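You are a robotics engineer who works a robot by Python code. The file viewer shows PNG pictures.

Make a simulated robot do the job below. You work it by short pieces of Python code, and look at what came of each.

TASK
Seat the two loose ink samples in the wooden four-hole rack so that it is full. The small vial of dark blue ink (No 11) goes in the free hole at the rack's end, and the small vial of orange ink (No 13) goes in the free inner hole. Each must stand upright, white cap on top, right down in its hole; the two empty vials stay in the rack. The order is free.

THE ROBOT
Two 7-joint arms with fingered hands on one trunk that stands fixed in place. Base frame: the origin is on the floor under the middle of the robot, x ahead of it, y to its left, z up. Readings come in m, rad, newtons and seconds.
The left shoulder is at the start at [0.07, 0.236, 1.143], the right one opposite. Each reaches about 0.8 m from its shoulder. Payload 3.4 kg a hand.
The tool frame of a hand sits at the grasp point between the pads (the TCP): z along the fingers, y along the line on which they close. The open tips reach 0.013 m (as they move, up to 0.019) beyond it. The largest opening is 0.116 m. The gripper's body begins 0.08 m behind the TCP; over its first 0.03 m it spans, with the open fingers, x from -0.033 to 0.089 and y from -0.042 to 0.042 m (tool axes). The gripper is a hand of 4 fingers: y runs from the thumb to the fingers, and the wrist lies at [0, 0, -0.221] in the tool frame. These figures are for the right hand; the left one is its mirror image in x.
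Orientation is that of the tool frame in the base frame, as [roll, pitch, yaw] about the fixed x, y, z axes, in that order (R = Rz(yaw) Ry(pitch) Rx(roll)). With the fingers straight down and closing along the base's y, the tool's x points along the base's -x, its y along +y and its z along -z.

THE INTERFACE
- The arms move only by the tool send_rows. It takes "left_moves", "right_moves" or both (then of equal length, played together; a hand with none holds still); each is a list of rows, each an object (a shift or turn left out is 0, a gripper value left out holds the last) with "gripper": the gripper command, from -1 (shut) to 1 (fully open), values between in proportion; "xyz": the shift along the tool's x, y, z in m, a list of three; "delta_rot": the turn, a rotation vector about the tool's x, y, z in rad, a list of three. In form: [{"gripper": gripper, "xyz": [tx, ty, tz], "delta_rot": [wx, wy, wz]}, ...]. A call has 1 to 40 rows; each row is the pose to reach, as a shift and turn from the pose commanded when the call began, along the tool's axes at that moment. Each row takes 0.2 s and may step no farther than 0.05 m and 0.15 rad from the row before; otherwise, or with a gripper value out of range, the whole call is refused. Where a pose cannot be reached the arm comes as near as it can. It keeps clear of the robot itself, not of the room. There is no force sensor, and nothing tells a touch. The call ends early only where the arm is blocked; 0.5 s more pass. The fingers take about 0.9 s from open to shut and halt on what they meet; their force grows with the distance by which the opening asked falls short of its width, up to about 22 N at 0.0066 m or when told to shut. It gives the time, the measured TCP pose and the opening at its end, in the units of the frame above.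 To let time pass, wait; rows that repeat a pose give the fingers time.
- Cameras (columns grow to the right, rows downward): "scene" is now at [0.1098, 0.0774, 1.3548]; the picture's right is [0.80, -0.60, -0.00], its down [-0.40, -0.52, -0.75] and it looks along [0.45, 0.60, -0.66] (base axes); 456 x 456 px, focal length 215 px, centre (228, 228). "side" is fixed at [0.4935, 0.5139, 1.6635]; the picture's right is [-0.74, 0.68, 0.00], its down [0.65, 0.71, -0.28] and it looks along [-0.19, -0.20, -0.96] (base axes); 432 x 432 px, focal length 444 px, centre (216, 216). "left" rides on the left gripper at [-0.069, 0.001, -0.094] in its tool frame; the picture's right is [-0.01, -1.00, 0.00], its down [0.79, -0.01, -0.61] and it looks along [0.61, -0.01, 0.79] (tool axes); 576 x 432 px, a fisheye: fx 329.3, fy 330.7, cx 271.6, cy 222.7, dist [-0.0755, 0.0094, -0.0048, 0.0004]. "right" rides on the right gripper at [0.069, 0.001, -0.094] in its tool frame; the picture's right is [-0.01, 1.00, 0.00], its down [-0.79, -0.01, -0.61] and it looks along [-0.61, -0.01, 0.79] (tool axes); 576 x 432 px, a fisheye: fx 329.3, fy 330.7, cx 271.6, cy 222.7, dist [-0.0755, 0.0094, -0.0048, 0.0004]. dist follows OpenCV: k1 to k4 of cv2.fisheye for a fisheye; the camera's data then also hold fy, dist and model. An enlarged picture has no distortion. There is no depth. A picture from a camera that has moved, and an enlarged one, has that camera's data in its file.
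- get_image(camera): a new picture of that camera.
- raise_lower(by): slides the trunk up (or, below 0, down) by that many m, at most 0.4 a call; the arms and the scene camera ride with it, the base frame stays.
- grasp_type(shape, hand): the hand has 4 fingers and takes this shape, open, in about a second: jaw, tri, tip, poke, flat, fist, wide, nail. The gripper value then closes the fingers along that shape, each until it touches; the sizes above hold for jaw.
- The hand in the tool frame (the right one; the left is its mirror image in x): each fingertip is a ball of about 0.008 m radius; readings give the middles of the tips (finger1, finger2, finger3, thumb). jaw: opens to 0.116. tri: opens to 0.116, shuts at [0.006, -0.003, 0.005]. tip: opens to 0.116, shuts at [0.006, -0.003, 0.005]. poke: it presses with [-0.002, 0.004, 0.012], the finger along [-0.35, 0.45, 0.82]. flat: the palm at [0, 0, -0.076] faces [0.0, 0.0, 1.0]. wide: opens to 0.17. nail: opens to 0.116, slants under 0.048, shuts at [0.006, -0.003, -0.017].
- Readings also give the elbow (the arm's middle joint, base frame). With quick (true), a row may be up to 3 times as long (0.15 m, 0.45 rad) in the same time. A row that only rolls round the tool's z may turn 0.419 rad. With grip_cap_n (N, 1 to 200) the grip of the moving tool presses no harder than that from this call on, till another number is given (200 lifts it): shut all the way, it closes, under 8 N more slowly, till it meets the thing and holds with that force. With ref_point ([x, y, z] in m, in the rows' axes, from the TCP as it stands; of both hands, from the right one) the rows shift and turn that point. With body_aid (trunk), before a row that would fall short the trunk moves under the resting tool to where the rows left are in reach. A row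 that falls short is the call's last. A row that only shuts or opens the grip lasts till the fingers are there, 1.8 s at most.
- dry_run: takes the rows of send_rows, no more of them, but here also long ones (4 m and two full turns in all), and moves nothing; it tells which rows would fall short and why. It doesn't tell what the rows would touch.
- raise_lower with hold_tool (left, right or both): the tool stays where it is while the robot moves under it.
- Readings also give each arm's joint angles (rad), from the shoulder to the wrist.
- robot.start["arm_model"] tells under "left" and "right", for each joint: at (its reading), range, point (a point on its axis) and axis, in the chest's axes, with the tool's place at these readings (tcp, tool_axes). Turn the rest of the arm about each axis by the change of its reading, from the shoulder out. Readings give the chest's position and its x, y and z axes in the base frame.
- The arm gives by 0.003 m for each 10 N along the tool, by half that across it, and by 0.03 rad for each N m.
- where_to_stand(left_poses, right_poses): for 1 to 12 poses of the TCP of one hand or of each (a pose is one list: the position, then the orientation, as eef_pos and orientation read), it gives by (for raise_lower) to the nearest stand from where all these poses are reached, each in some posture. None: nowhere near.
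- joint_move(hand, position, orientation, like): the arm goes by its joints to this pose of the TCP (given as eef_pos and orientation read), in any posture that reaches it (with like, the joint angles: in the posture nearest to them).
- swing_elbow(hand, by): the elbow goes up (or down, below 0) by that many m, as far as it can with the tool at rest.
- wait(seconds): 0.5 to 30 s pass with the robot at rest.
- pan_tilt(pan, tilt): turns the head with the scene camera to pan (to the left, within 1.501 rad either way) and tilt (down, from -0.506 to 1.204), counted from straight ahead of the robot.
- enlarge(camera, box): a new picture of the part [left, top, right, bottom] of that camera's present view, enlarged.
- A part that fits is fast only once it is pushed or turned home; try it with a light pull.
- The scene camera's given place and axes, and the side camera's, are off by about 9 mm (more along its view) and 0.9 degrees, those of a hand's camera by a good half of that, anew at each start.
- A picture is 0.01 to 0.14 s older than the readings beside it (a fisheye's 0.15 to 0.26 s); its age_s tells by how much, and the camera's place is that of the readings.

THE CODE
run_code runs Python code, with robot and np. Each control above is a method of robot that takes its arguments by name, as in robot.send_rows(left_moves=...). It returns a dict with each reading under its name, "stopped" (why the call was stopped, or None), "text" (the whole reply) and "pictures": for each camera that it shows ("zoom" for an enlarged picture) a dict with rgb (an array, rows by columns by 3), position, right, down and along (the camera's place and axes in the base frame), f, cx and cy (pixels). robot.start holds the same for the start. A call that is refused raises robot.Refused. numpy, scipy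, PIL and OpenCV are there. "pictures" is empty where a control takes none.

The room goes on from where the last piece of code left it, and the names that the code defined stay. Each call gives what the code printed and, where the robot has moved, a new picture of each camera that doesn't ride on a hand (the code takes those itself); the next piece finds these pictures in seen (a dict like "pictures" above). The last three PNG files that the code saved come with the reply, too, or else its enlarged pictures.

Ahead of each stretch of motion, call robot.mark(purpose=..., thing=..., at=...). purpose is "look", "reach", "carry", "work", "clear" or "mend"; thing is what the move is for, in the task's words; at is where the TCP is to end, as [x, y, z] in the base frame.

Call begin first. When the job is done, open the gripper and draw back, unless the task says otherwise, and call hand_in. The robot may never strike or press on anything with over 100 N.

Request:
begin()

```text
The code runs in /workdir/runs/start0.
time_s: 0.0
left_eef_pos: [0.3388, 0.4, 1.0723]
left_orientation: [3.141, -0.001, -3.14]
left_gripper_width: 0.1158
left_shape: jaw
left_fingertips: [[-0.0196, 0.0651, 0.0043], [0.0193, 0.0658, 0.0057], [0.0189, -0.0663, 0.0052], [-0.019, -0.0662, 0.0046]]
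left_joint angles: [0.456, 1.993, -0.157, 2.065, 2.059, -1.663, 1.96]
left_elbow: [0.0503, 0.485, 1.2549]
right_eef_pos: [0.4657, 0.0918, 1.0538]
right_orientation: [-3.14, -0.002, -3.139]
right_gripper_width: 0.1158
right_shape: jaw
right_fingertips: [[0.0194, 0.0658, 0.0044], [-0.0182, 0.0663, 0.0049], [-0.0186, -0.0663, 0.0054], [0.0183, -0.0663, 0.0043]]
right_joint angles: [1.766, -0.124, -1.377, 1.054, -1.484, 1.812, 2.777]
right_elbow: [0.3314, -0.1721, 1.201]
trunk travel left (down, up): [-0.65, 0.29]
chest position: [0.0026, 0.0026, 1.1422]
chest axes: [[1.0, 0.0004, -0.0022], [-0.0004, 1.0, -0.0019], [0.0022, 0.0019, 1.0]]
head pan, tilt: [0.922, 0.717]
at 0 s; pictures: scene, side
```

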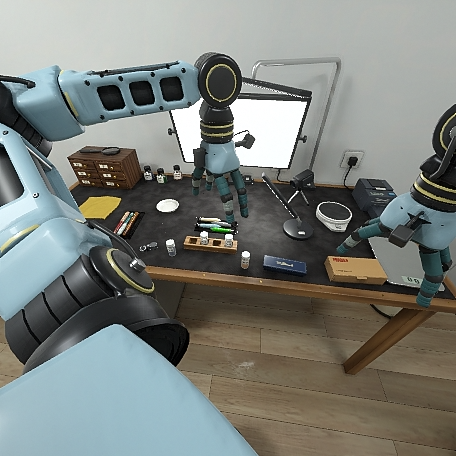

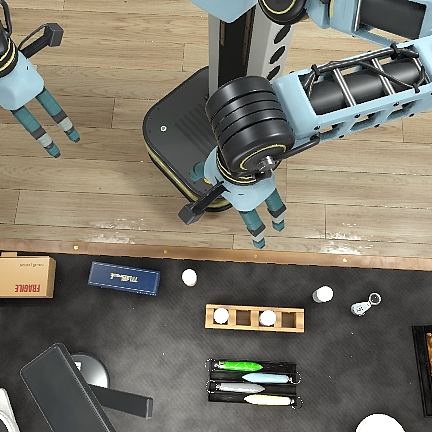

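```python
from PIL import Image
import numpy as np, json
print(robot.start.keys())
for k,v in robot.start['pictures'].items():
    print(k,{a:b for a,b in v.items() if a!='rgb'})
print(robot.start['arm_model'])
z1=robot.enlarge(camera='scene',box=[150,205,270,285])
z2=robot.enlarge(camera='side',box=[170,245,350,365])
for z in (z1,z2):
    p=z['pictures']['zoom']
    print({a:b for a,b in p.items() if a!='rgb'},p['rgb'].shape)
Image.fromarray(z1['pictures']['zoom']['rgb']).save('z1.png')
Image.fromarray(z2['pictures']['zoom']['rgb']).save('z2.png')
```

```text
dict_keys(['stopped', 'text', 'time_s', 'left_eef_pos', 'left_orientation', 'left_gripper_width', 'left_shape', 'left_fingertips', 'left_joint angles', 'left_elbow', 'right_eef_pos', 'right_orientation', 'right_gripper_width', 'right_shape', 'right_fingertips', 'right_joint angles', 'right_elbow', 'trunk travel left (down, up)', 'chest position', 'chest axes', 'head pan, tilt', 'pictures', 'arm_model'])
scene {'position': array([0.1098, 0.0774, 1.3548]), 'right': array([ 7.968e-01, -6.043e-01, -6.000e-04]), 'down': array([-0.3985, -0.5247, -0.7522]), 'along': array([ 0.4542,  0.5996, -0.6589]), 'f': 215.1, 'cx': 228.0, 'cy': 228.0, 'age_s': 0.039}
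right {'position': array([0.3959, 0.0926, 1.1479]), 'right': array([ 0.0087,  1.    , -0.0017]), 'down': array([ 0.7951, -0.006 ,  0.6066]), 'along': array([ 0.6064, -0.0067, -0.7951]), 'f': 329.3, 'cx': 271.6, 'cy': 222.7, 'fy': 330.7, 'dist': array([-0.0755,  0.0094, -0.0048,  0.0004]), 'model': 'fisheye', 'age_s': 0.183}
left {'position': array([0.4084, 0.4   , 1.1657]), 'right': array([ 0.0116, -0.9999,  0.    ]), 'down': array([-0.7959, -0.0093,  0.6055]), 'along': array([-0.6053, -0.007 , -0.7959]), 'f': 329.3, 'cx': 271.6, 'cy': 222.7, 'fy': 330.7, 'dist': array([-0.0755,  0.0094, -0.0048,  0.0004]), 'model': 'fisheye', 'age_s': 0.226}
side {'position': array([0.4935, 0.5139, 1.6635]), 'right': array([-0.7351,  0.6779,  0.    ]), 'down': array([ 0.6511,  0.7061, -0.2783]), 'along': array([-0.1887, -0.2046, -0.9605]), 'f': 443.8, 'cx': 216.0, 'cy': 216.0, 'age_s': 0.05}
{'left': {'at': [0.45483, 1.99282, -0.15795, 2.06542, 2.05862, -1.6633, 1.95948], 'range': [[-1.15192, 2.96706], [-0.40143, 2.56563], [-2.56563, 2.56563], [0.03491, 2.51327], [-2.86234, 2.86234], [-2.00713, 2.00713], [-3.00197, 3.00197]], 'point': [[0.0675, 0.167, 0.0006], [0.0675, 0.2339, 0.0007], [0.0526, 0.3087, 0.031], [0.0452, 0.4851, 0.1105], [0.1431, 0.4724, 0.1332], [0.3333, 0.3947, 0.1528], [0.3335, 0.3949, 0.0978]], 'axis': [[0.0, -1.0, -0.0019], [0.8974, -0.0008, 0.4413], [0.1807, -0.9116, -0.3693], [0.2564, 0.4061, -0.8771], [-0.9215, 0.3766, -0.095], [-0.3779, -0.9258, -0.0048], [-0.0043, -0.0034, 1.0]], 'slides': [False, False, False, False, False, False, False], 'tcp': [0.3342, 0.3954, -0.0686], 'tool_axes': [[-1.0, -0.0011, -0.0043], [-0.0011, 1.0, 0.0034], [0.0043, 0.0034, -1.0]]}, 'right': {'at': [1.76592, -0.12392, -1.37637, 1.054, -1.48318, 1.81165, 2.77752], 'range': [[-1.15192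, 2.96706], [-0.40143, 2.56563], [-2.56563, 2.56563], [0.03491, 2.51327], [-2.86234, 2.86234], [-2.00713, 2.00713], [-3.00197, 3.00197]], 'point': [[0.0675, -0.1713, -0.0001], [0.0675, -0.2382, -0.0002], [0.1473, -0.2281, 0.0158], [0.3291, -0.1766, 0.0579], [0.389, -0.0992, 0.0838], [0.4601, 0.088, 0.1338], [0.4603, 0.0881, 0.0788]], 'axis': [[0.0, -1.0, -0.0019], [0.196, 0.0018, -0.9806], [0.9731, 0.1232, 0.1948], [-0.1689, -0.1936, 0.9664], [0.3444, 0.9071, 0.2419], [-0.9347, 0.3554, -0.0017], [0.0028, 0.0027, -1.0]], 'slides': [False, False, False, False, False, False, False], 'tcp': [0.4607, 0.0886, -0.0876], 'tool_axes': [[-1.0, -0.0007, -0.0028], [-0.0007, 1.0, 0.0027], [0.0028, 0.0027, -1.0]]}}
{'position': array([0.1098, 0.0774, 1.3548]), 'right': array([ 7.968e-01, -6.043e-01, -6.000e-04]), 'down': array([-0.3985, -0.5247, -0.7522]), 'along': array([ 0.4542,  0.5996, -0.6589]), 'f': 817.6, 'cx': 296.4, 'cy': 163.4, 'age_s': 0.039} (456, 456, 3)
{'position': array([0.4935, 0.5139, 1.6635]), 'right': array([-0.7351,  0.6779,  0.    ]), 'down': array([ 0.6511,  0.7061, -0.2783]), 'along': array([-0.1887, -0.2046, -0.9605]), 'f': 1065.2, 'cx': 110.4, 'cy': 2.4, 'age_s': 0.05} (432, 432, 3)
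at 0 s; pictures: z1.png, z2.png
```

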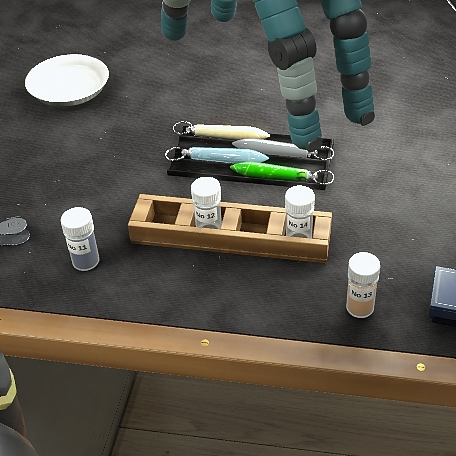

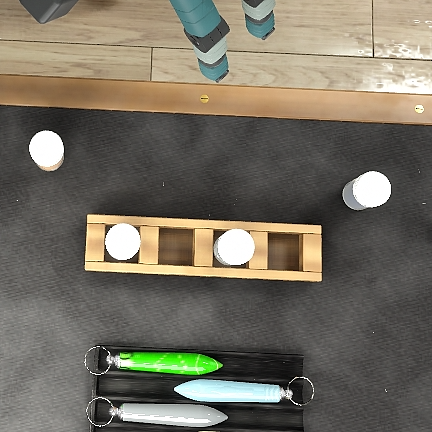

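```python
Z={}
def zoom(cam,box,name,up=2):
    z=robot.enlarge(camera=cam,box=box)['pictures']['zoom']
    Z[name]=z
    im=Image.fromarray(z['rgb'])
    im=im.resize((im.width*up,im.height*up),Image.LANCZOS)
    im.save(name+'.png')
    print(name,{a:b for a,b in z.items() if a!='rgb'},z['rgb'].shape)
    return z
zoom('scene',[160,214,236,290],'sA')
zoom('scene',[190,214,266,290],'sB')
L=robot.get_image(camera='left')['pictures']['left']
R=robot.get_image(camera='right')['pictures']['right']
Image.fromarray(np.hstack([L['rgb'],R['rgb']])).save('LR.png')
```

```text
sA {'position': array([0.1098, 0.0774, 1.3548]), 'right': array([ 7.968e-01, -6.043e-01, -6.000e-04]), 'down': array([-0.3985, -0.5247, -0.7522]), 'along': array([ 0.4542,  0.5996, -0.6589]), 'f': 1290.9, 'cx': 408.0, 'cy': 84.0, 'age_s': 0.039} (456, 456, 3)
sB {'position': array([0.1098, 0.0774, 1.3548]), 'right': array([ 7.968e-01, -6.043e-01, -6.000e-04]), 'down': array([-0.3985, -0.5247, -0.7522]), 'along': array([ 0.4542,  0.5996, -0.6589]), 'f': 1290.9, 'cx': 228.0, 'cy': 84.0, 'age_s': 0.039} (456, 456, 3)
at 0 s; pictures: sA.png, sB.png, LR.png
```

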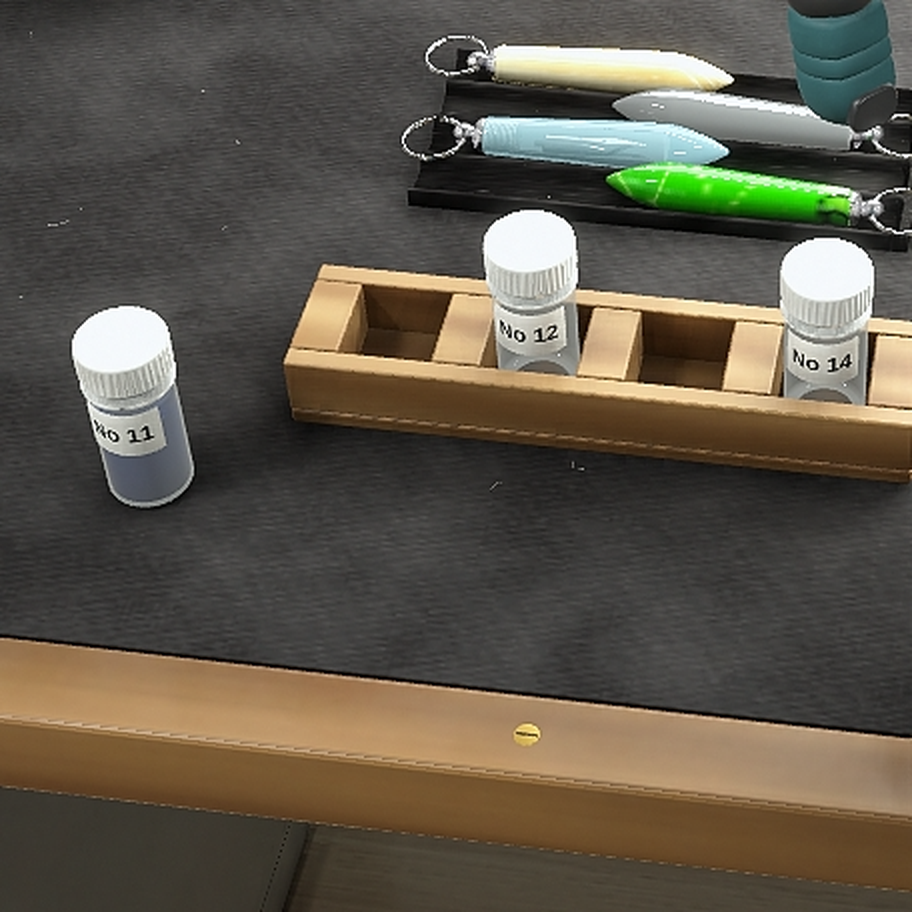

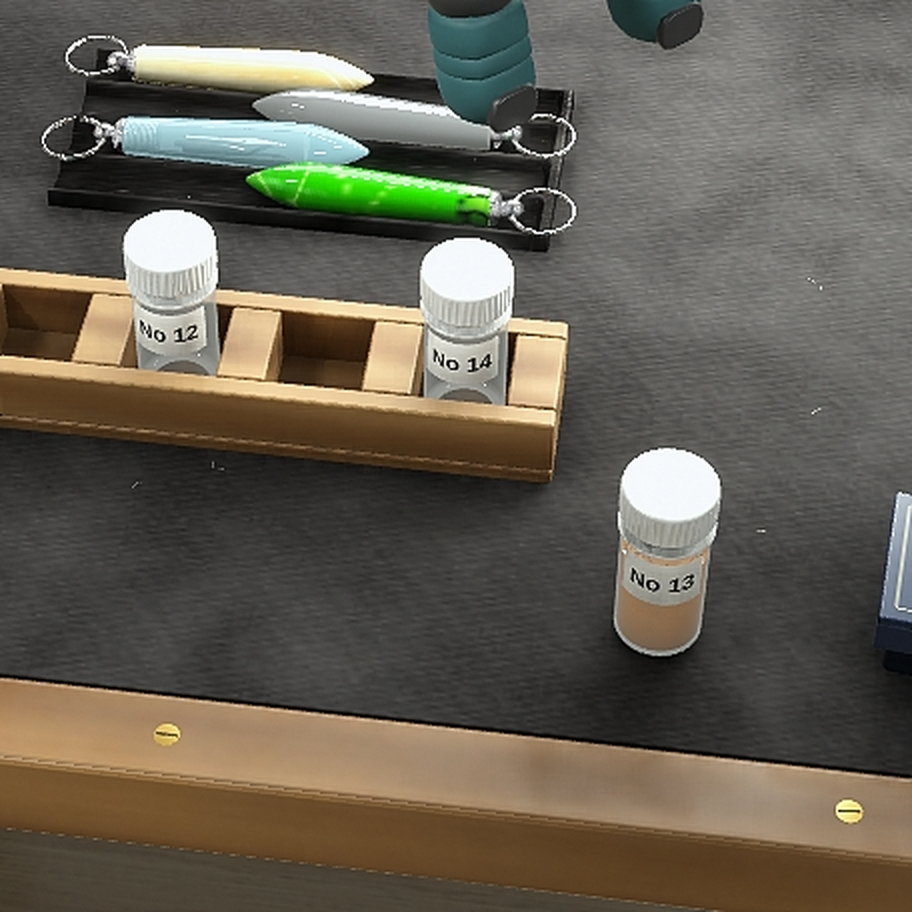

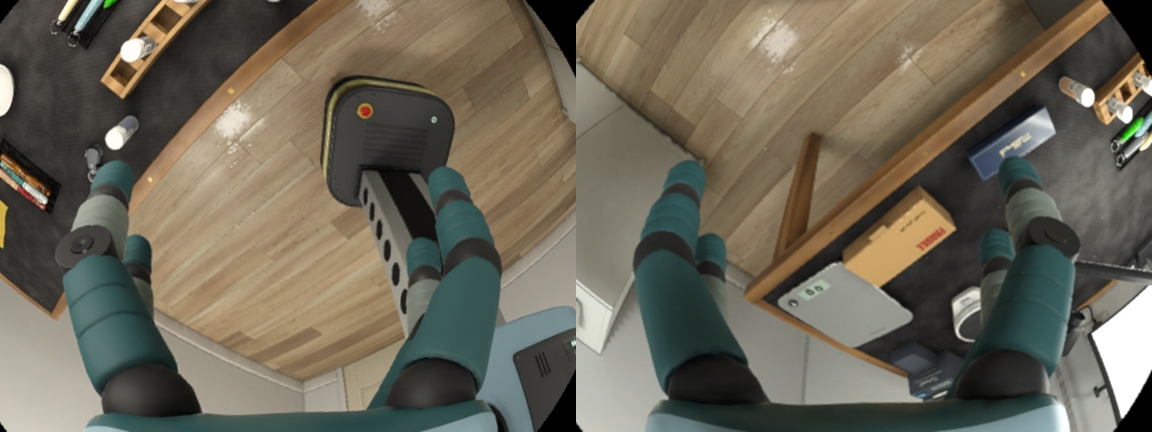

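```python
zoom('side',[178,262,250,334],'dA')
zoom('side',[240,270,336,366],'dB')
zoom('side',[200,265,312,377],'dC')
```

```text
dA {'position': array([0.4935, 0.5139, 1.6635]), 'right': array([-0.7351,  0.6779,  0.    ]), 'down': array([ 0.6511,  0.7061, -0.2783]), 'along': array([-0.1887, -0.2046, -0.9605]), 'f': 2662.9, 'cx': 228.0, 'cy': -276.0, 'age_s': 0.05} (432, 432, 3)
dB {'position': array([0.4935, 0.5139, 1.6635]), 'right': array([-0.7351,  0.6779,  0.    ]), 'down': array([ 0.6511,  0.7061, -0.2783]), 'along': array([-0.1887, -0.2046, -0.9605]), 'f': 1997.2, 'cx': -108.0, 'cy': -243.0, 'age_s': 0.05} (432, 432, 3)
dC {'position': array([0.4935, 0.5139, 1.6635]), 'right': array([-0.7351,  0.6779,  0.    ]), 'down': array([ 0.6511,  0.7061, -0.2783]), 'along': array([-0.1887, -0.2046, -0.9605]), 'f': 1711.9, 'cx': 61.7, 'cy': -189.0, 'age_s': 0.05} (432, 432, 3)
at 0 s; pictures: dA.png, dB.png, dC.png
```

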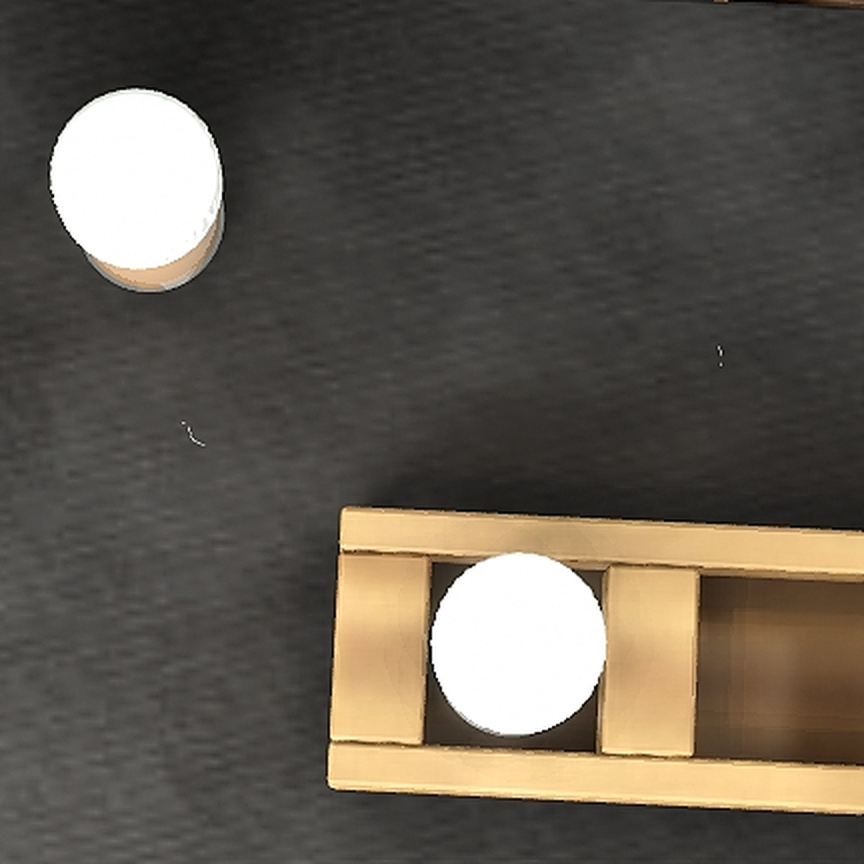

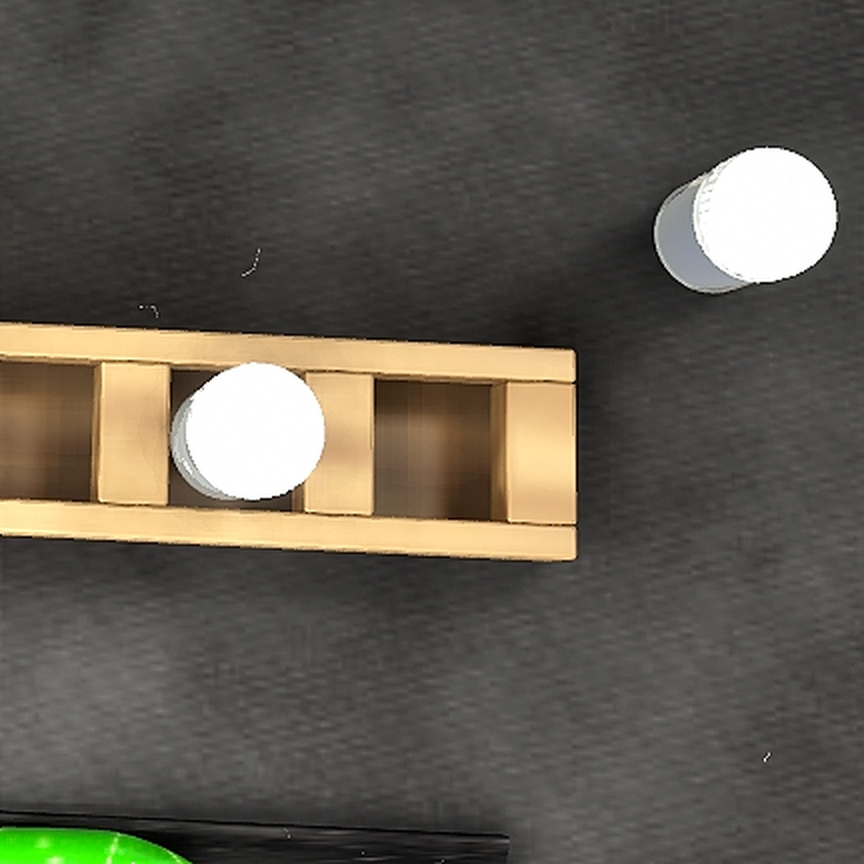

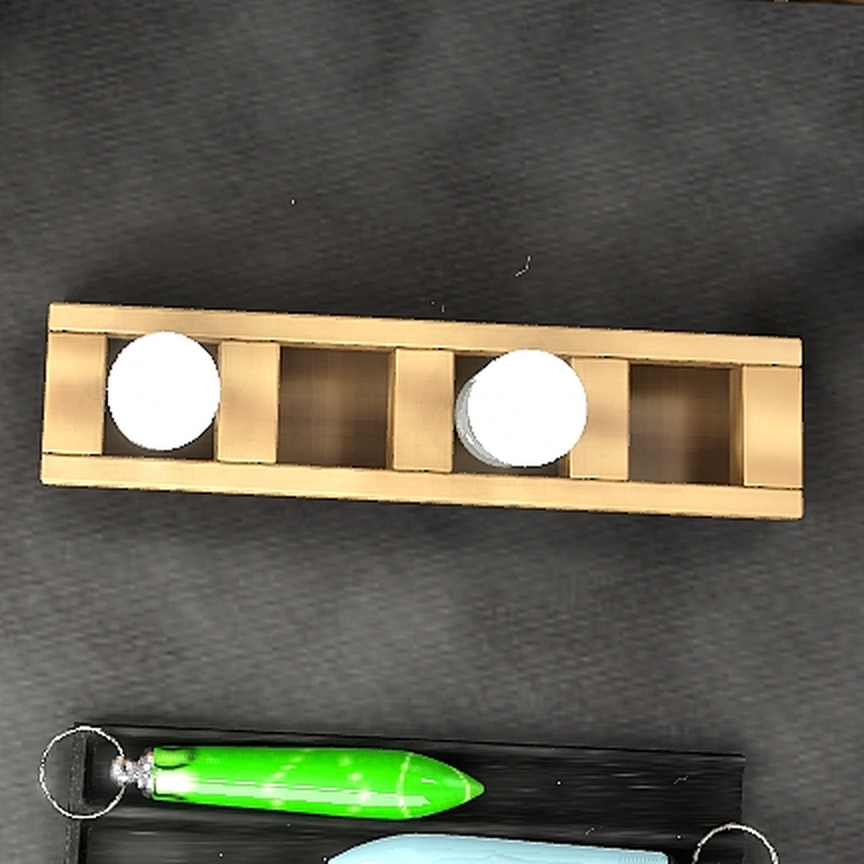

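```python
zoom('left',[70,0,230,160],'lA')
zoom('right',[465,35,576,146],'rA')
zoom('left',[130,0,290,120],'lB')
```

```text
lA {'position': array([0.4084, 0.4   , 1.1657]), 'right': array([ 0.0116, -0.9999,  0.    ]), 'down': array([-0.7959, -0.0093,  0.6055]), 'along': array([-0.6053, -0.007 , -0.7959]), 'f': 640.8, 'cx': 647.4, 'cy': 700.1, 'age_s': 0.226} (576, 576, 3)
rA {'position': array([0.3959, 0.0926, 1.1479]), 'right': array([ 0.0087,  1.    , -0.0017]), 'down': array([ 0.7951, -0.006 ,  0.6066]), 'along': array([ 0.6064, -0.0067, -0.7951]), 'f': 308.9, 'cx': -86.7, 'cy': 662.3, 'age_s': 0.183} (576, 576, 3)
lB {'position': array([0.4084, 0.4   , 1.1657]), 'right': array([ 0.0116, -0.9999,  0.    ]), 'down': array([-0.7959, -0.0093,  0.6055]), 'along': array([-0.6053, -0.007 , -0.7959]), 'f': 857.8, 'cx': 516.0, 'cy': 831.0, 'age_s': 0.226} (576, 576, 3)
at 0 s; pictures: lA.png, rA.png, lB.png
```

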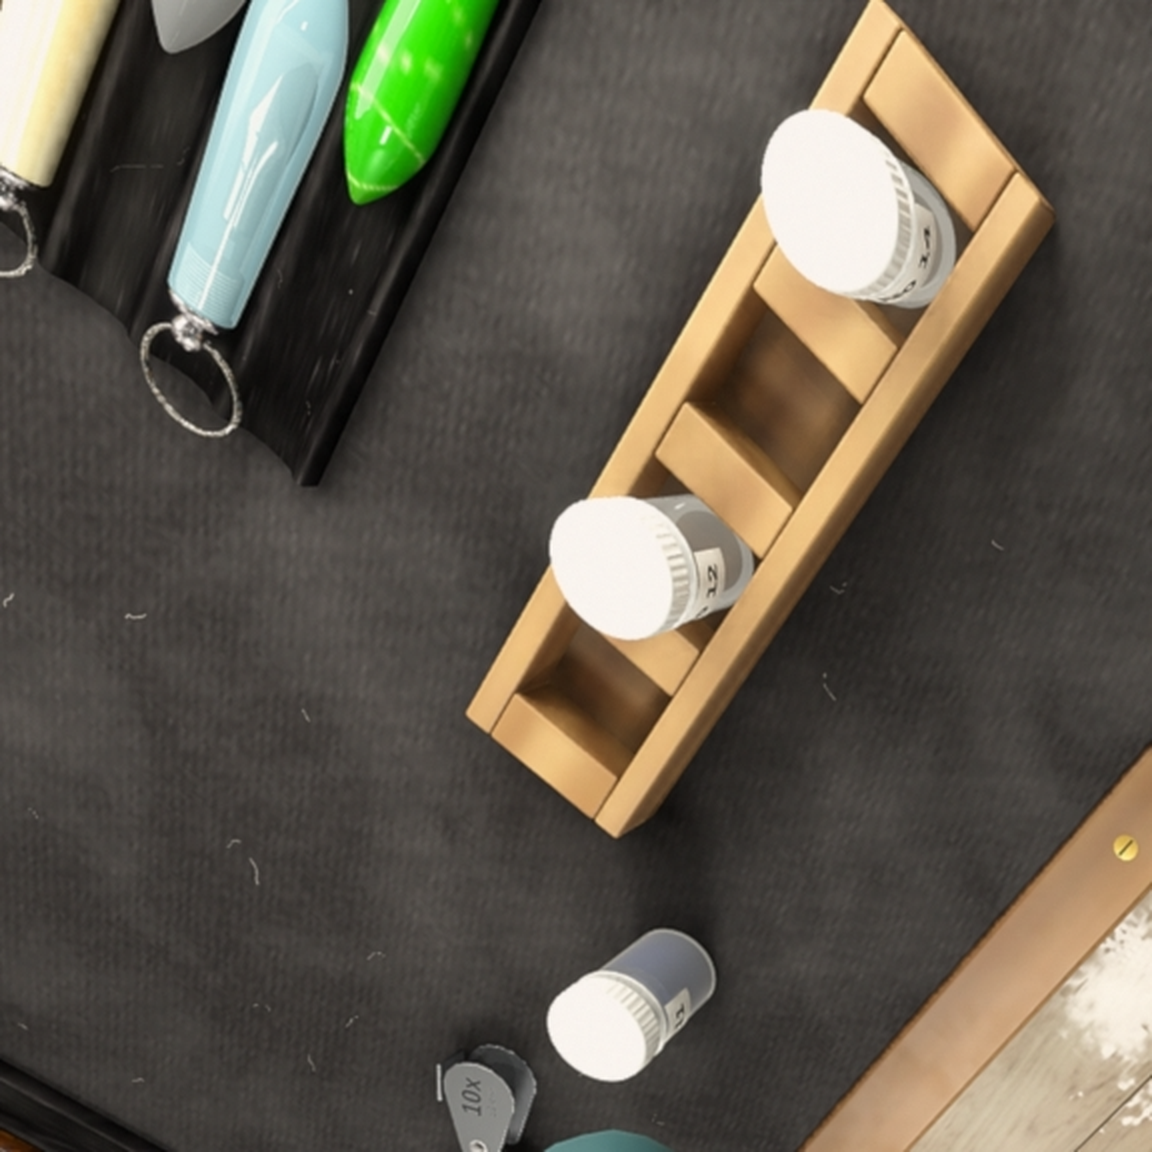

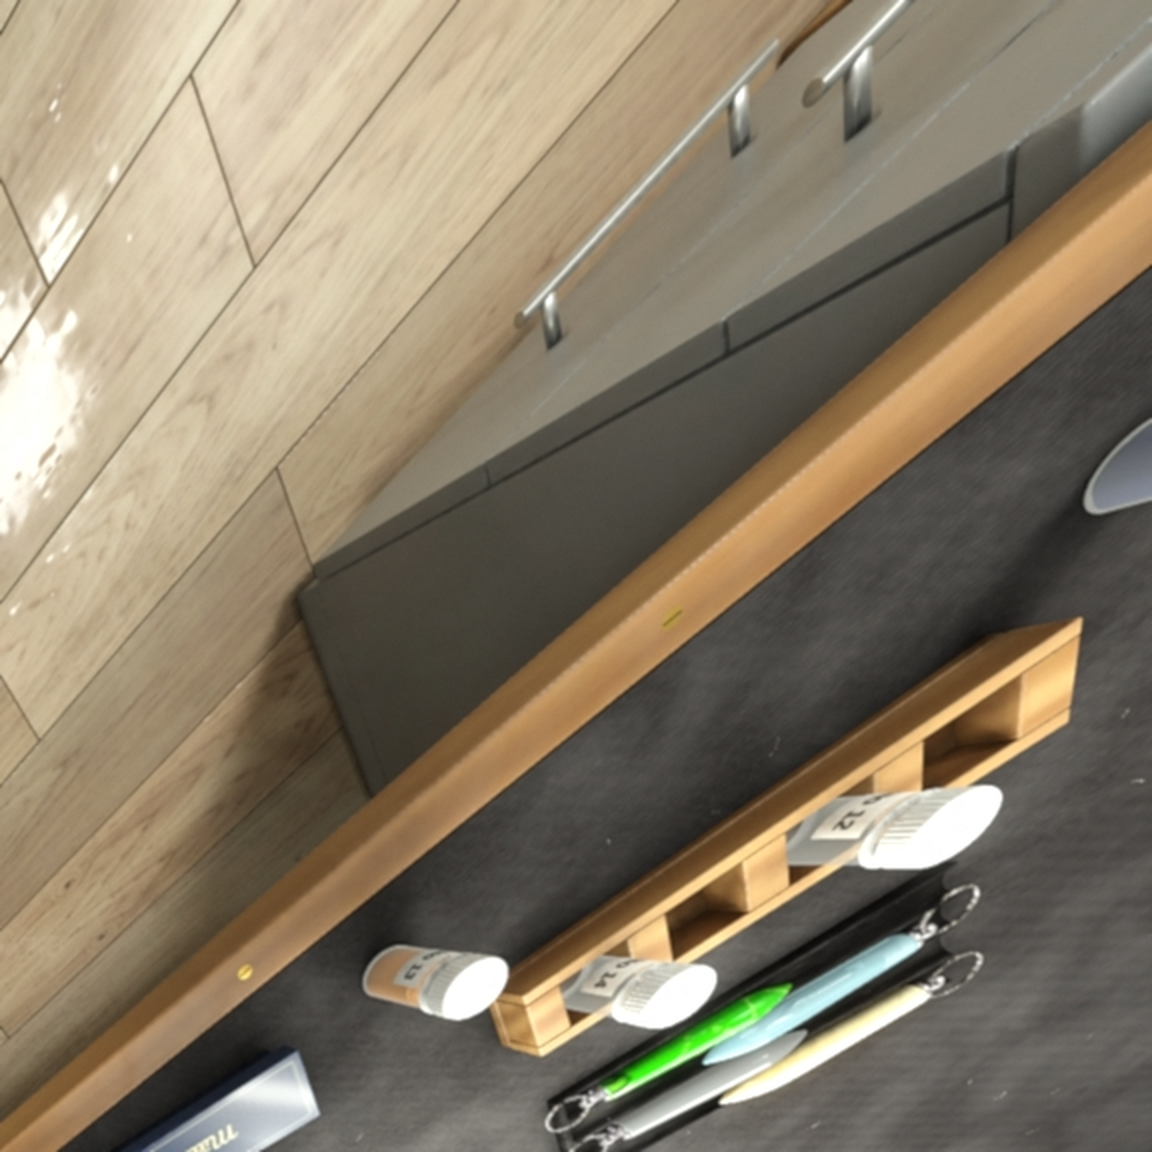

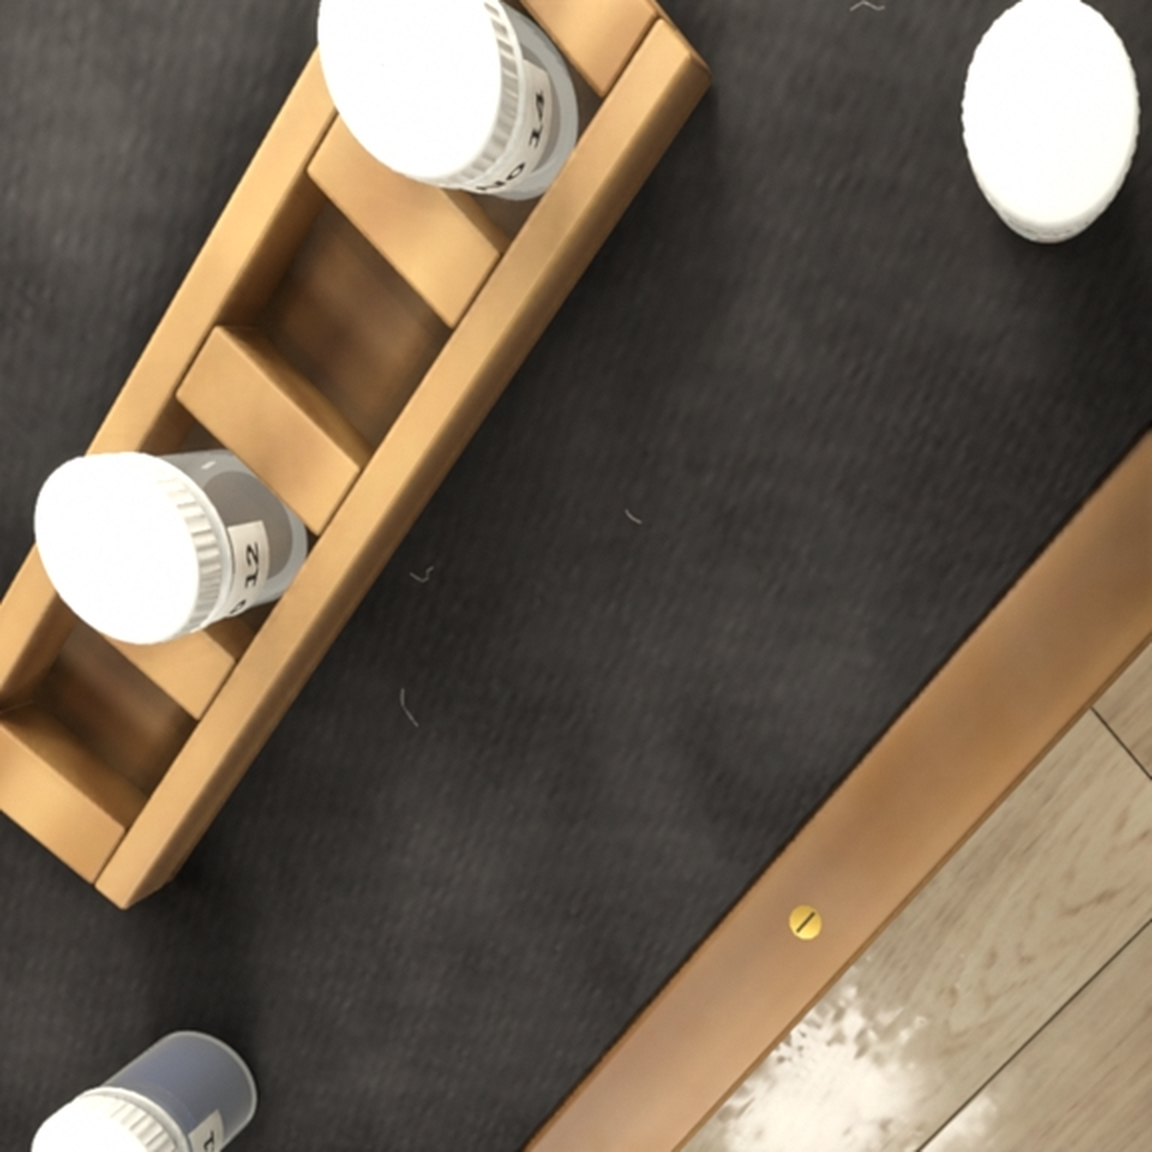

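```python
from scipy.optimize import least_squares
from scipy.spatial.transform import Rotation as Rot
Z['z1']=z1['pictures']['zoom'];Z['z2']=z2['pictures']['zoom']
UP={k:2 for k in Z};UP['z1']=1;UP['z2']=1
CAM={'sA':'scene','sB':'scene','z1':'scene','z2':'side','dA':'side','dB':'side','dC':'side','lA':'left','lB':'left','rA':'right'}
obs=[
('NL','sA',285,363),('FL','sA',323,265),('FR','sB',568,324),('NR','sB',555,424),
('NR','dA',342,507),('FR','dA',328,788),('NL','dB',576,350),('FL','dB',577,560),
('FL','lA',467,714),('NL','lA',617,838),('NL','lB',124,909),('NR','lB',707,68),('FR','lA',876,-4),
('NL','rA',1081,618),('FL','rA',1068,720),('FR','rA',541,1056),('NR','rA',523,1003),
('S1','sA',526,735),('S1','lB',805,922),('S1','rA',672,619),('S1','z2',205,98.5),
('S2','sB',848,811),('S2','rA',245,972),
('c11','sA',122,338),('c11','dB',770,214),('c11','lA',597,1030),
('c12','sA',530,241),('c12','dB',258,430),('c12','lA',610,568),
('c13','sB',670,482),('c13','dA',135,173),('c13','rA',478,986),
('c14','sB',467,269),('c14','dA',519,643),('c14','lA',829,201),('c14','rA',685,996),
('g','sB',247,181),('g','dC',484,790),('g','lA',359,204),
]
def camR(z): return np.array([z['right'],z['down'],z['along']]).T
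def ray(z,u,v,up=2,corr=None):
    R=camR(z);p=np.array(z['position'])
    U,S,Vt=np.linalg.svd(R);R=U@Vt
    if corr is not None:
        p=p+R@corr[:3];R=R@Rot.from_rotvec(corr[3:]).as_matrix()
    d=R@np.array([(u/up-z['cx'])/z['f'],(v/up-z['cy'])/z['f'],1.0])
    return p,d/np.linalg.norm(d)
def proj(z,P,up=2,corr=None):
    R=camR(z);p=np.array(z['position'])
    U,S,Vt=np.linalg.svd(R);R=U@Vt
    if corr is not None:
        p=p+R@corr[:3];R=R@Rot.from_rotvec(corr[3:]).as_matrix()
    q=(np.asarray(P)-p)@R
    return np.stack([(q[...,0]/q[...,2]*z['f']+z['cx'])*up,(q[...,1]/q[...,2]*z['f']+z['cy'])*up],-1)
def tri(rays):
    A=np.zeros((3,3));b=np.zeros(3)
    for p,d in rays:
        M=np.eye(3)-np.outer(d,d);A+=M;b+=M@p
    return np.linalg.solve(A,b)
names=sorted(set(o[0] for o in obs))
P0={n:tri([ray(Z[o[1]],o[2],o[3],UP[o[1]]) for o in obs if o[0]==n]) for n in names}
for n in names: print(n,P0[n].round(4))
cams=['scene','side','left','right']
sig={'scene':(.006,.011),'side':(.006,.011),'left':(.0033,.006),'right':(.0033,.006)}
def res(x):
    C={c:x[6*i:6*i+6] for i,c in enumerate(cams)}
    P={n:x[24+3*i:27+3*i] for i,n in enumerate(names)}
    r=[]
    for n,im,u,v in obs:
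        p,d=ray(Z[im],u,v,UP[im],C[CAM[im]])
        w=P[n]-p
        r+=list((w-d*(w@d))/0.0005)
    for c in cams:
        r+=list(C[c][:3]/sig[c][0])+list(C[c][3:]/sig[c][1])
    zz=[P[n][2] for n in('NL','FL','NR','FR')]
    r+=list((np.array(zz)-np.mean(zz))/0.0003)
    r+=[(P['S1'][2]-P['S2'][2])/.0003,(P['c11'][2]-P['c13'][2])/.0005,(P['c12'][2]-P['c14'][2])/.0005]
    return np.array(r)
x0=np.concatenate([np.zeros(24)]+[P0[n] for n in names])
s=least_squares(res,x0)
C={c:s.x[6*i:6*i+6] for i,c in enumerate(cams)}
P={n:s.x[24+3*i:27+3*i] for i,n in enumerate(names)}
cov=np.linalg.inv(s.jac.T@s.jac)
print('cost',s.cost)
for c in cams: print(c,C[c].round(4))
for i,n in enumerate(names): print(n,P[n].round(4),np.sqrt(np.diag(cov))[24+3*i:27+3*i].round(4))
rr=res(s.x)
for i,o in enumerate(obs): print(o,round(np.linalg.norm(rr[3*i:3*i+3])*.5,2),end='; ')
```

```text
FL [0.3492 0.6174 0.7953]
FR [0.4803 0.4849 0.7984]
NL [0.319  0.5857 0.7966]
NR [0.4506 0.4535 0.8018]
S1 [0.3132 0.4489 0.7728]
S2 [0.4566 0.3476 0.7303]
c11 [0.2751 0.5895 0.8394]
c12 [0.3824 0.5486 0.8489]
c13 [0.4432 0.3978 0.8325]
c14 [0.4455 0.4901 0.8374]
g [0.4452 0.6073 0.7953]
cost 49.437284323534364
scene [ 0.0046  0.0128  0.0082 -0.0025  0.0132 -0.0003]
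side [ 0.0062  0.0001  0.0054 -0.0079  0.0041 -0.0072]
left [-0.0018 -0.0012 -0.0059  0.0039  0.0013 -0.0053]
right [-0.0015 -0.0015 -0.0039  0.0126  0.0031  0.0065]
FL [0.3496 0.6215 0.7886] [0.0029 0.0043 0.0048]
FR [0.4825 0.4889 0.7884] [0.0028 0.0034 0.0048]
NL [0.3194 0.591  0.7888] [0.0029 0.004  0.0048]
NR [0.4526 0.4579 0.789 ] [0.0027 0.0032 0.0048]
S1 [0.3126 0.4519 0.7633] [0.0027 0.0032 0.0049]
S2 [0.442  0.3222 0.7633] [0.0027 0.0027 0.0049]
c11 [0.276  0.5959 0.8218] [0.0029 0.004  0.0044]
c12 [0.386  0.5556 0.8275] [0.0027 0.0037 0.0044]
c13 [0.4426 0.4002 0.8219] [0.0026 0.0028 0.0044]
c14 [0.4472 0.4943 0.8276] [0.0027 0.0033 0.0044]
g [0.4512 0.6163 0.7727] [0.0029 0.0043 0.0051]
('NL', 'sA', 285, 363) 0.22; ('FL', 'sA', 323, 265) 0.09; ('FR', 'sB', 568, 324) 0.37; ('NR', 'sB', 555, 424) 0.54; ('NR', 'dA', 342, 507) 0.68; ('FR', 'dA', 328, 788) 0.52; ('NL', 'dB', 576, 350) 0.23; ('FL', 'dB', 577, 560) 0.41; ('FL', 'lA', 467, 714) 0.11; ('NL', 'lA', 617, 838) 0.15; ('NL', 'lB', 124, 909) 0.09; ('NR', 'lB', 707, 68) 2.05; ('FR', 'lA', 876, -4) 0.51; ('NL', 'rA', 1081, 618) 0.21; ('FL', 'rA', 1068, 720) 0.63; ('FR', 'rA', 541, 1056) 0.98; ('NR', 'rA', 523, 1003) 2.5; ('S1', 'sA', 526, 735) 0.21; ('S1', 'lB', 805, 922) 0.36; ('S1', 'rA', 672, 619) 0.34; ('S1', 'z2', 205, 98.5) 0.48; ('S2', 'sB', 848, 811) 0.08; ('S2', 'rA', 245, 972) 0.09; ('c11', 'sA', 122, 338) 0.6; ('c11', 'dB', 770, 214) 0.06; ('c11', 'lA', 597, 1030) 0.6; ('c12', 'sA', 530, 241) 0.26; ('c12', 'dB', 258, 430) 0.26; ('c12', 'lA', 610, 568) 0.46; ('c13', 'sB', 670, 482) 0.7; ('c13', 'dA', 135, 173) 0.27; ('c13', 'rA', 478, 986) 0.86; ('c14', 'sB', 467, 269) 0.41; ('c14', 'dA', 519, 643) 0.2; ('c14', 'lA', 829, 201) 0.64; ('c14', 'rA', 685, 996) 0.87; ('g', 'sB', 247, 181) 0.2; ('g', 'dC',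 484, 790) 0.26; ('g', 'lA', 359, 204) 0.41;
at 0 s; pictures: none, as the robot has not moved
```

```python
robot.mark(purpose='reach',thing='small vial of orange ink (No 13)',at=[0.4426,0.4002,0.812])
r=robot.grasp_type(shape='tri',hand='left')
print(r['text'])
L=robot.get_image(camera='left')['pictures']['left']
Image.fromarray(L['rgb']).resize((1152,864),Image.LANCZOS).save('L.png')
```

```text
time_s: 0.9
left_eef_pos: [0.3389, 0.3994, 1.0711]
left_orientation: [-3.141, -0.002, -3.14]
left_gripper_width: 0.1158
left_shape: tri
left_fingertips: [[-0.0196, 0.0651, 0.0043], [0.0193, 0.0658, 0.0057], [0.0189, -0.0663, 0.0052], [-0.019, -0.0662, 0.0046]]
left_joint angles: [0.452, 1.991, -0.154, 2.065, 2.059, -1.665, 1.96]
left_elbow: [0.0503, 0.485, 1.2549]
right_eef_pos: [0.4653, 0.0915, 1.0543]
right_orientation: [-3.14, -0.002, -3.141]
right_gripper_width: 0.1158
right_shape: jaw
right_fingertips: [[0.0194, 0.0658, 0.0044], [-0.0182, 0.0663, 0.0049], [-0.0186, -0.0663, 0.0054], [0.0183, -0.0663, 0.0043]]
right_joint angles: [1.766, -0.124, -1.375, 1.052, -1.482, 1.813, 2.777]
right_elbow: [0.3314, -0.1721, 1.201]
trunk travel left (down, up): [-0.65, 0.29]
chest position: [0.0027, 0.0026, 1.1422]
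chest axes: [[1.0, -0.0001, -0.0022], [0.0001, 1.0, -0.0019], [0.0022, 0.0019, 1.0]]
head pan, tilt: [0.922, 0.717]
at 1 s; pictures: scene, side, L.png
```

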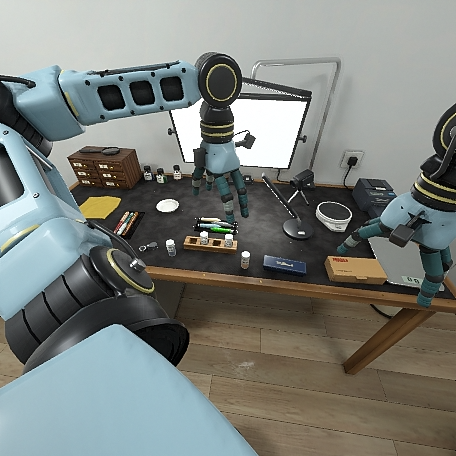

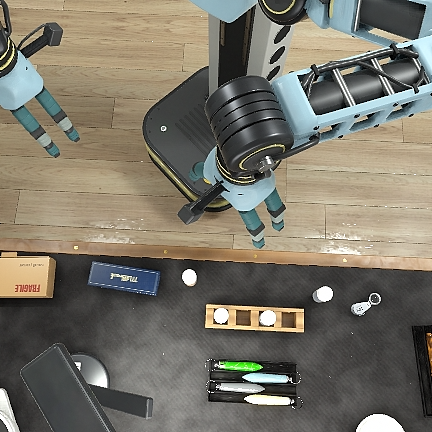

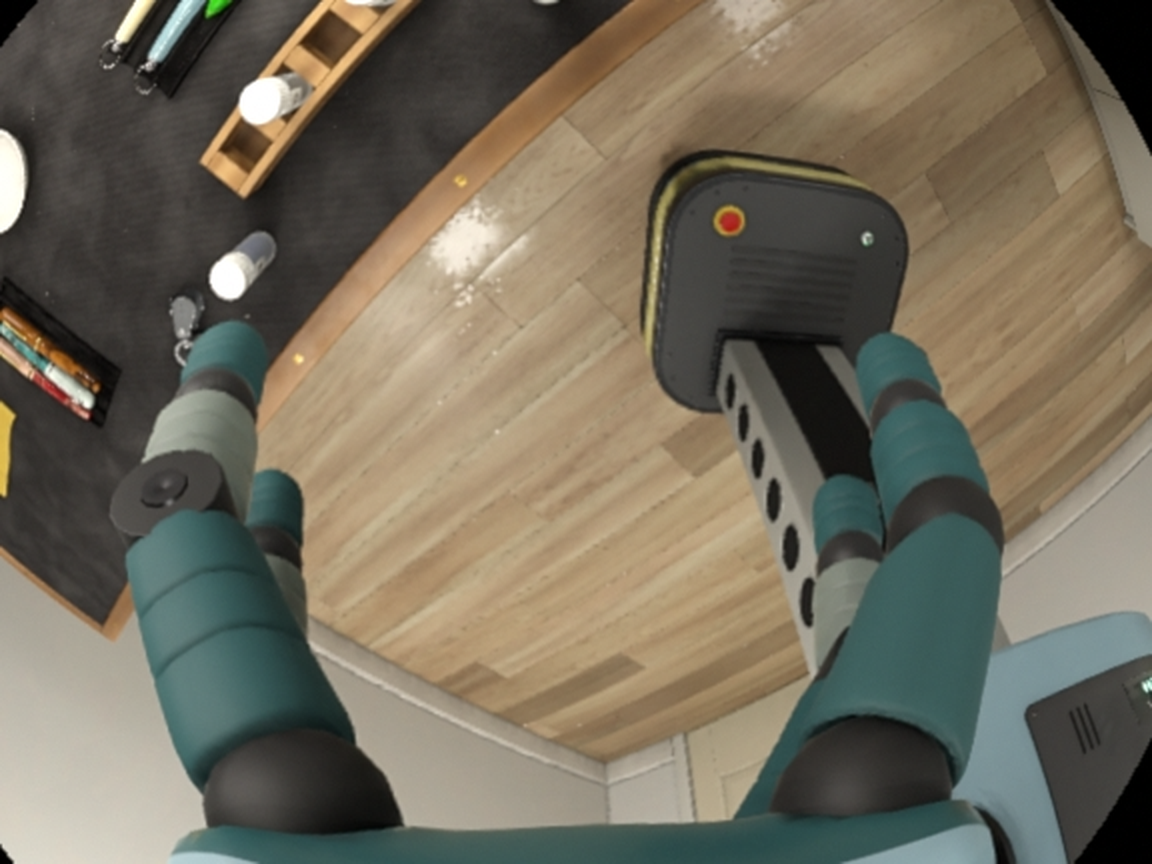

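```python
def Rdown(yaw):  # fingers down; yaw 0 = closing along base y
    return Rot.from_euler('z',yaw)*Rot.from_matrix(np.diag([-1.,1,-1]))
cmd={'p':np.array([0.3388,0.3998,1.0718]),'R':Rdown(0.0),'g':1.0}
def mkrows(poses):
    rows=[]
    for p,R,g in poses:
        rows.append({'gripper':float(g),'xyz':[float(a) for a in cmd['R'].inv().apply(np.array(p)-cmd['p'])],
                     'delta_rot':[float(a) for a in (cmd['R'].inv()*R).as_rotvec()]})
    return rows
LOG=[]
def go(poses,**kw):
    r=robot.send_rows(left_moves=mkrows(poses),**kw)
    cmd['p']=np.array(poses[-1][0],float);cmd['R']=poses[-1][1];cmd['g']=poses[-1][2]
    LOG.append((dict(cmd),r))
    print('stopped',r['stopped'],'t',r['time_s'])
    Rm=Rot.from_euler('xyz',r['left_orientation'])
    print('pos',r['left_eef_pos'],'err',(np.array(r['left_eef_pos'])-cmd['p']).round(4),'roterr(base)',(Rm*cmd['R'].inv()).as_rotvec().round(4))
    print('width',r['left_gripper_width'],'tips',r['left_fingertips'])
    print('joints',r['left_joint angles'],'elbow',r['left_elbow'],'chest',r['chest position'])
    return r
def ease(n):
    t=np.arange(1,n+1)/n
    return 0.5*(t*t*(3-2*t))+0.5*t
def bez(pts,s):
    pts=[np.array(p,float) for p in pts]
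    while len(pts)>1: pts=[a*(1-s)+b*s for a,b in zip(pts[:-1],pts[1:])]
    return pts[0]
def path(ctrl,R1,g1,n,start=None):
    p0,R0,g0=start if start is not None else (cmd['p'],cmd['R'],cmd['g'])
    rv=(R1*R0.inv()).as_rotvec()
    return [(bez([p0]+list(ctrl),s),Rot.from_rotvec(rv*s)*R0,g0+(g1-g0)*s) for s in ease(n)]
YAW=np.radians(-45)
RG=Rdown(YAW)
pre13=np.array([0.4426,0.4002,0.875])
ps=path([[0.4426,0.4002,0.98],pre13],RG,-0.05,10)
print(robot.dry_run(left_moves=mkrows(ps))['text'])
test=[(pre13,RG,0),([0.4426,0.4002,0.81],RG,0),([0.4426,0.4002,0.89],RG,0),([0.4163,0.5245,0.89],RG,0),([0.4163,0.5245,0.815],RG,0),([0.4163,0.5245,0.88],RG,0),([0.276,0.596,0.88],RG,0),([0.276,0.596,0.81],RG,0),([0.276,0.596,0.88],RG,0),([0.355,0.586,0.88],RG,0),([0.355,0.586,0.815],RG,0)]
print(robot.dry_run(left_moves=mkrows(test))['text'])
```

```text
every row is in reach
left fingertips at the last pose, as now bent (base frame): [[0.502, 0.432, 0.871], [0.475, 0.459, 0.871], [0.382, 0.366, 0.871], [0.409, 0.339, 0.871]]
every row is in reach
left fingertips at the last pose, as now bent (base frame): [[0.414, 0.618, 0.811], [0.387, 0.645, 0.811], [0.294, 0.551, 0.811], [0.321, 0.525, 0.811]]
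at 1 s; pictures: scene, side
```

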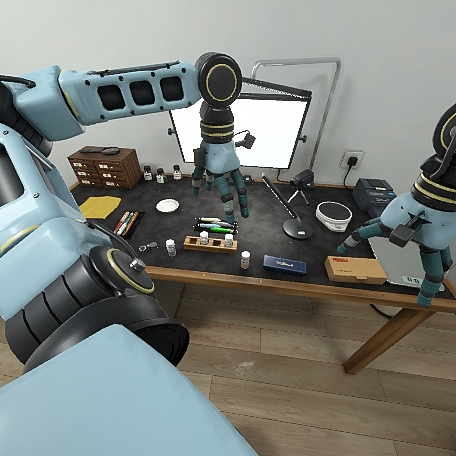

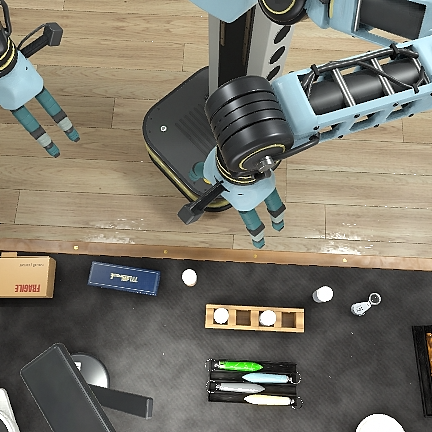

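```python
robot.mark(purpose='reach',thing='small vial of orange ink (No 13)',at=[0.4426,0.4002,0.812])
r=go(ps)
def lpic(name='L'):
    L=robot.get_image(camera='left')['pictures']['left']
    Image.fromarray(L['rgb']).resize((1152,864),Image.LANCZOS).save(name+'.png')
    return L
L1=lpic()
zoom('left',[150,30,400,280],'l2');UP['l2']=2;CAM['l2']='left'
```

```text
stopped None t 4.2
pos [0.4414, 0.3976, 0.8775] err [-0.0012 -0.0026  0.0025] roterr(base) [-0.0032  0.0004  0.0028]
width 0.0549 tips [[-0.0191, 0.0352, 0.0048], [0.019, 0.0349, 0.0057], [0.0195, -0.0346, 0.005], [-0.0188, -0.036, 0.0042]]
joints [-0.681, 2.044, 0.319, 1.796, 1.868, -1.103, 1.178] elbow [0.1757, 0.4739, 1.2284] chest [0.0035, 0.0022, 1.1421]
l2 {'position': array([0.4923, 0.3496, 0.9706]), 'right': array([-0.6972, -0.7169,  0.0043]), 'down': array([-0.5689,  0.5568,  0.6052]), 'along': array([-0.4363,  0.4195, -0.796 ]), 'f': 598.6, 'cx': 278.7, 'cy': 453.7, 'age_s': 0.253} (576, 576, 3)
at 4 s; pictures: scene, side, L.png, l2.png
```

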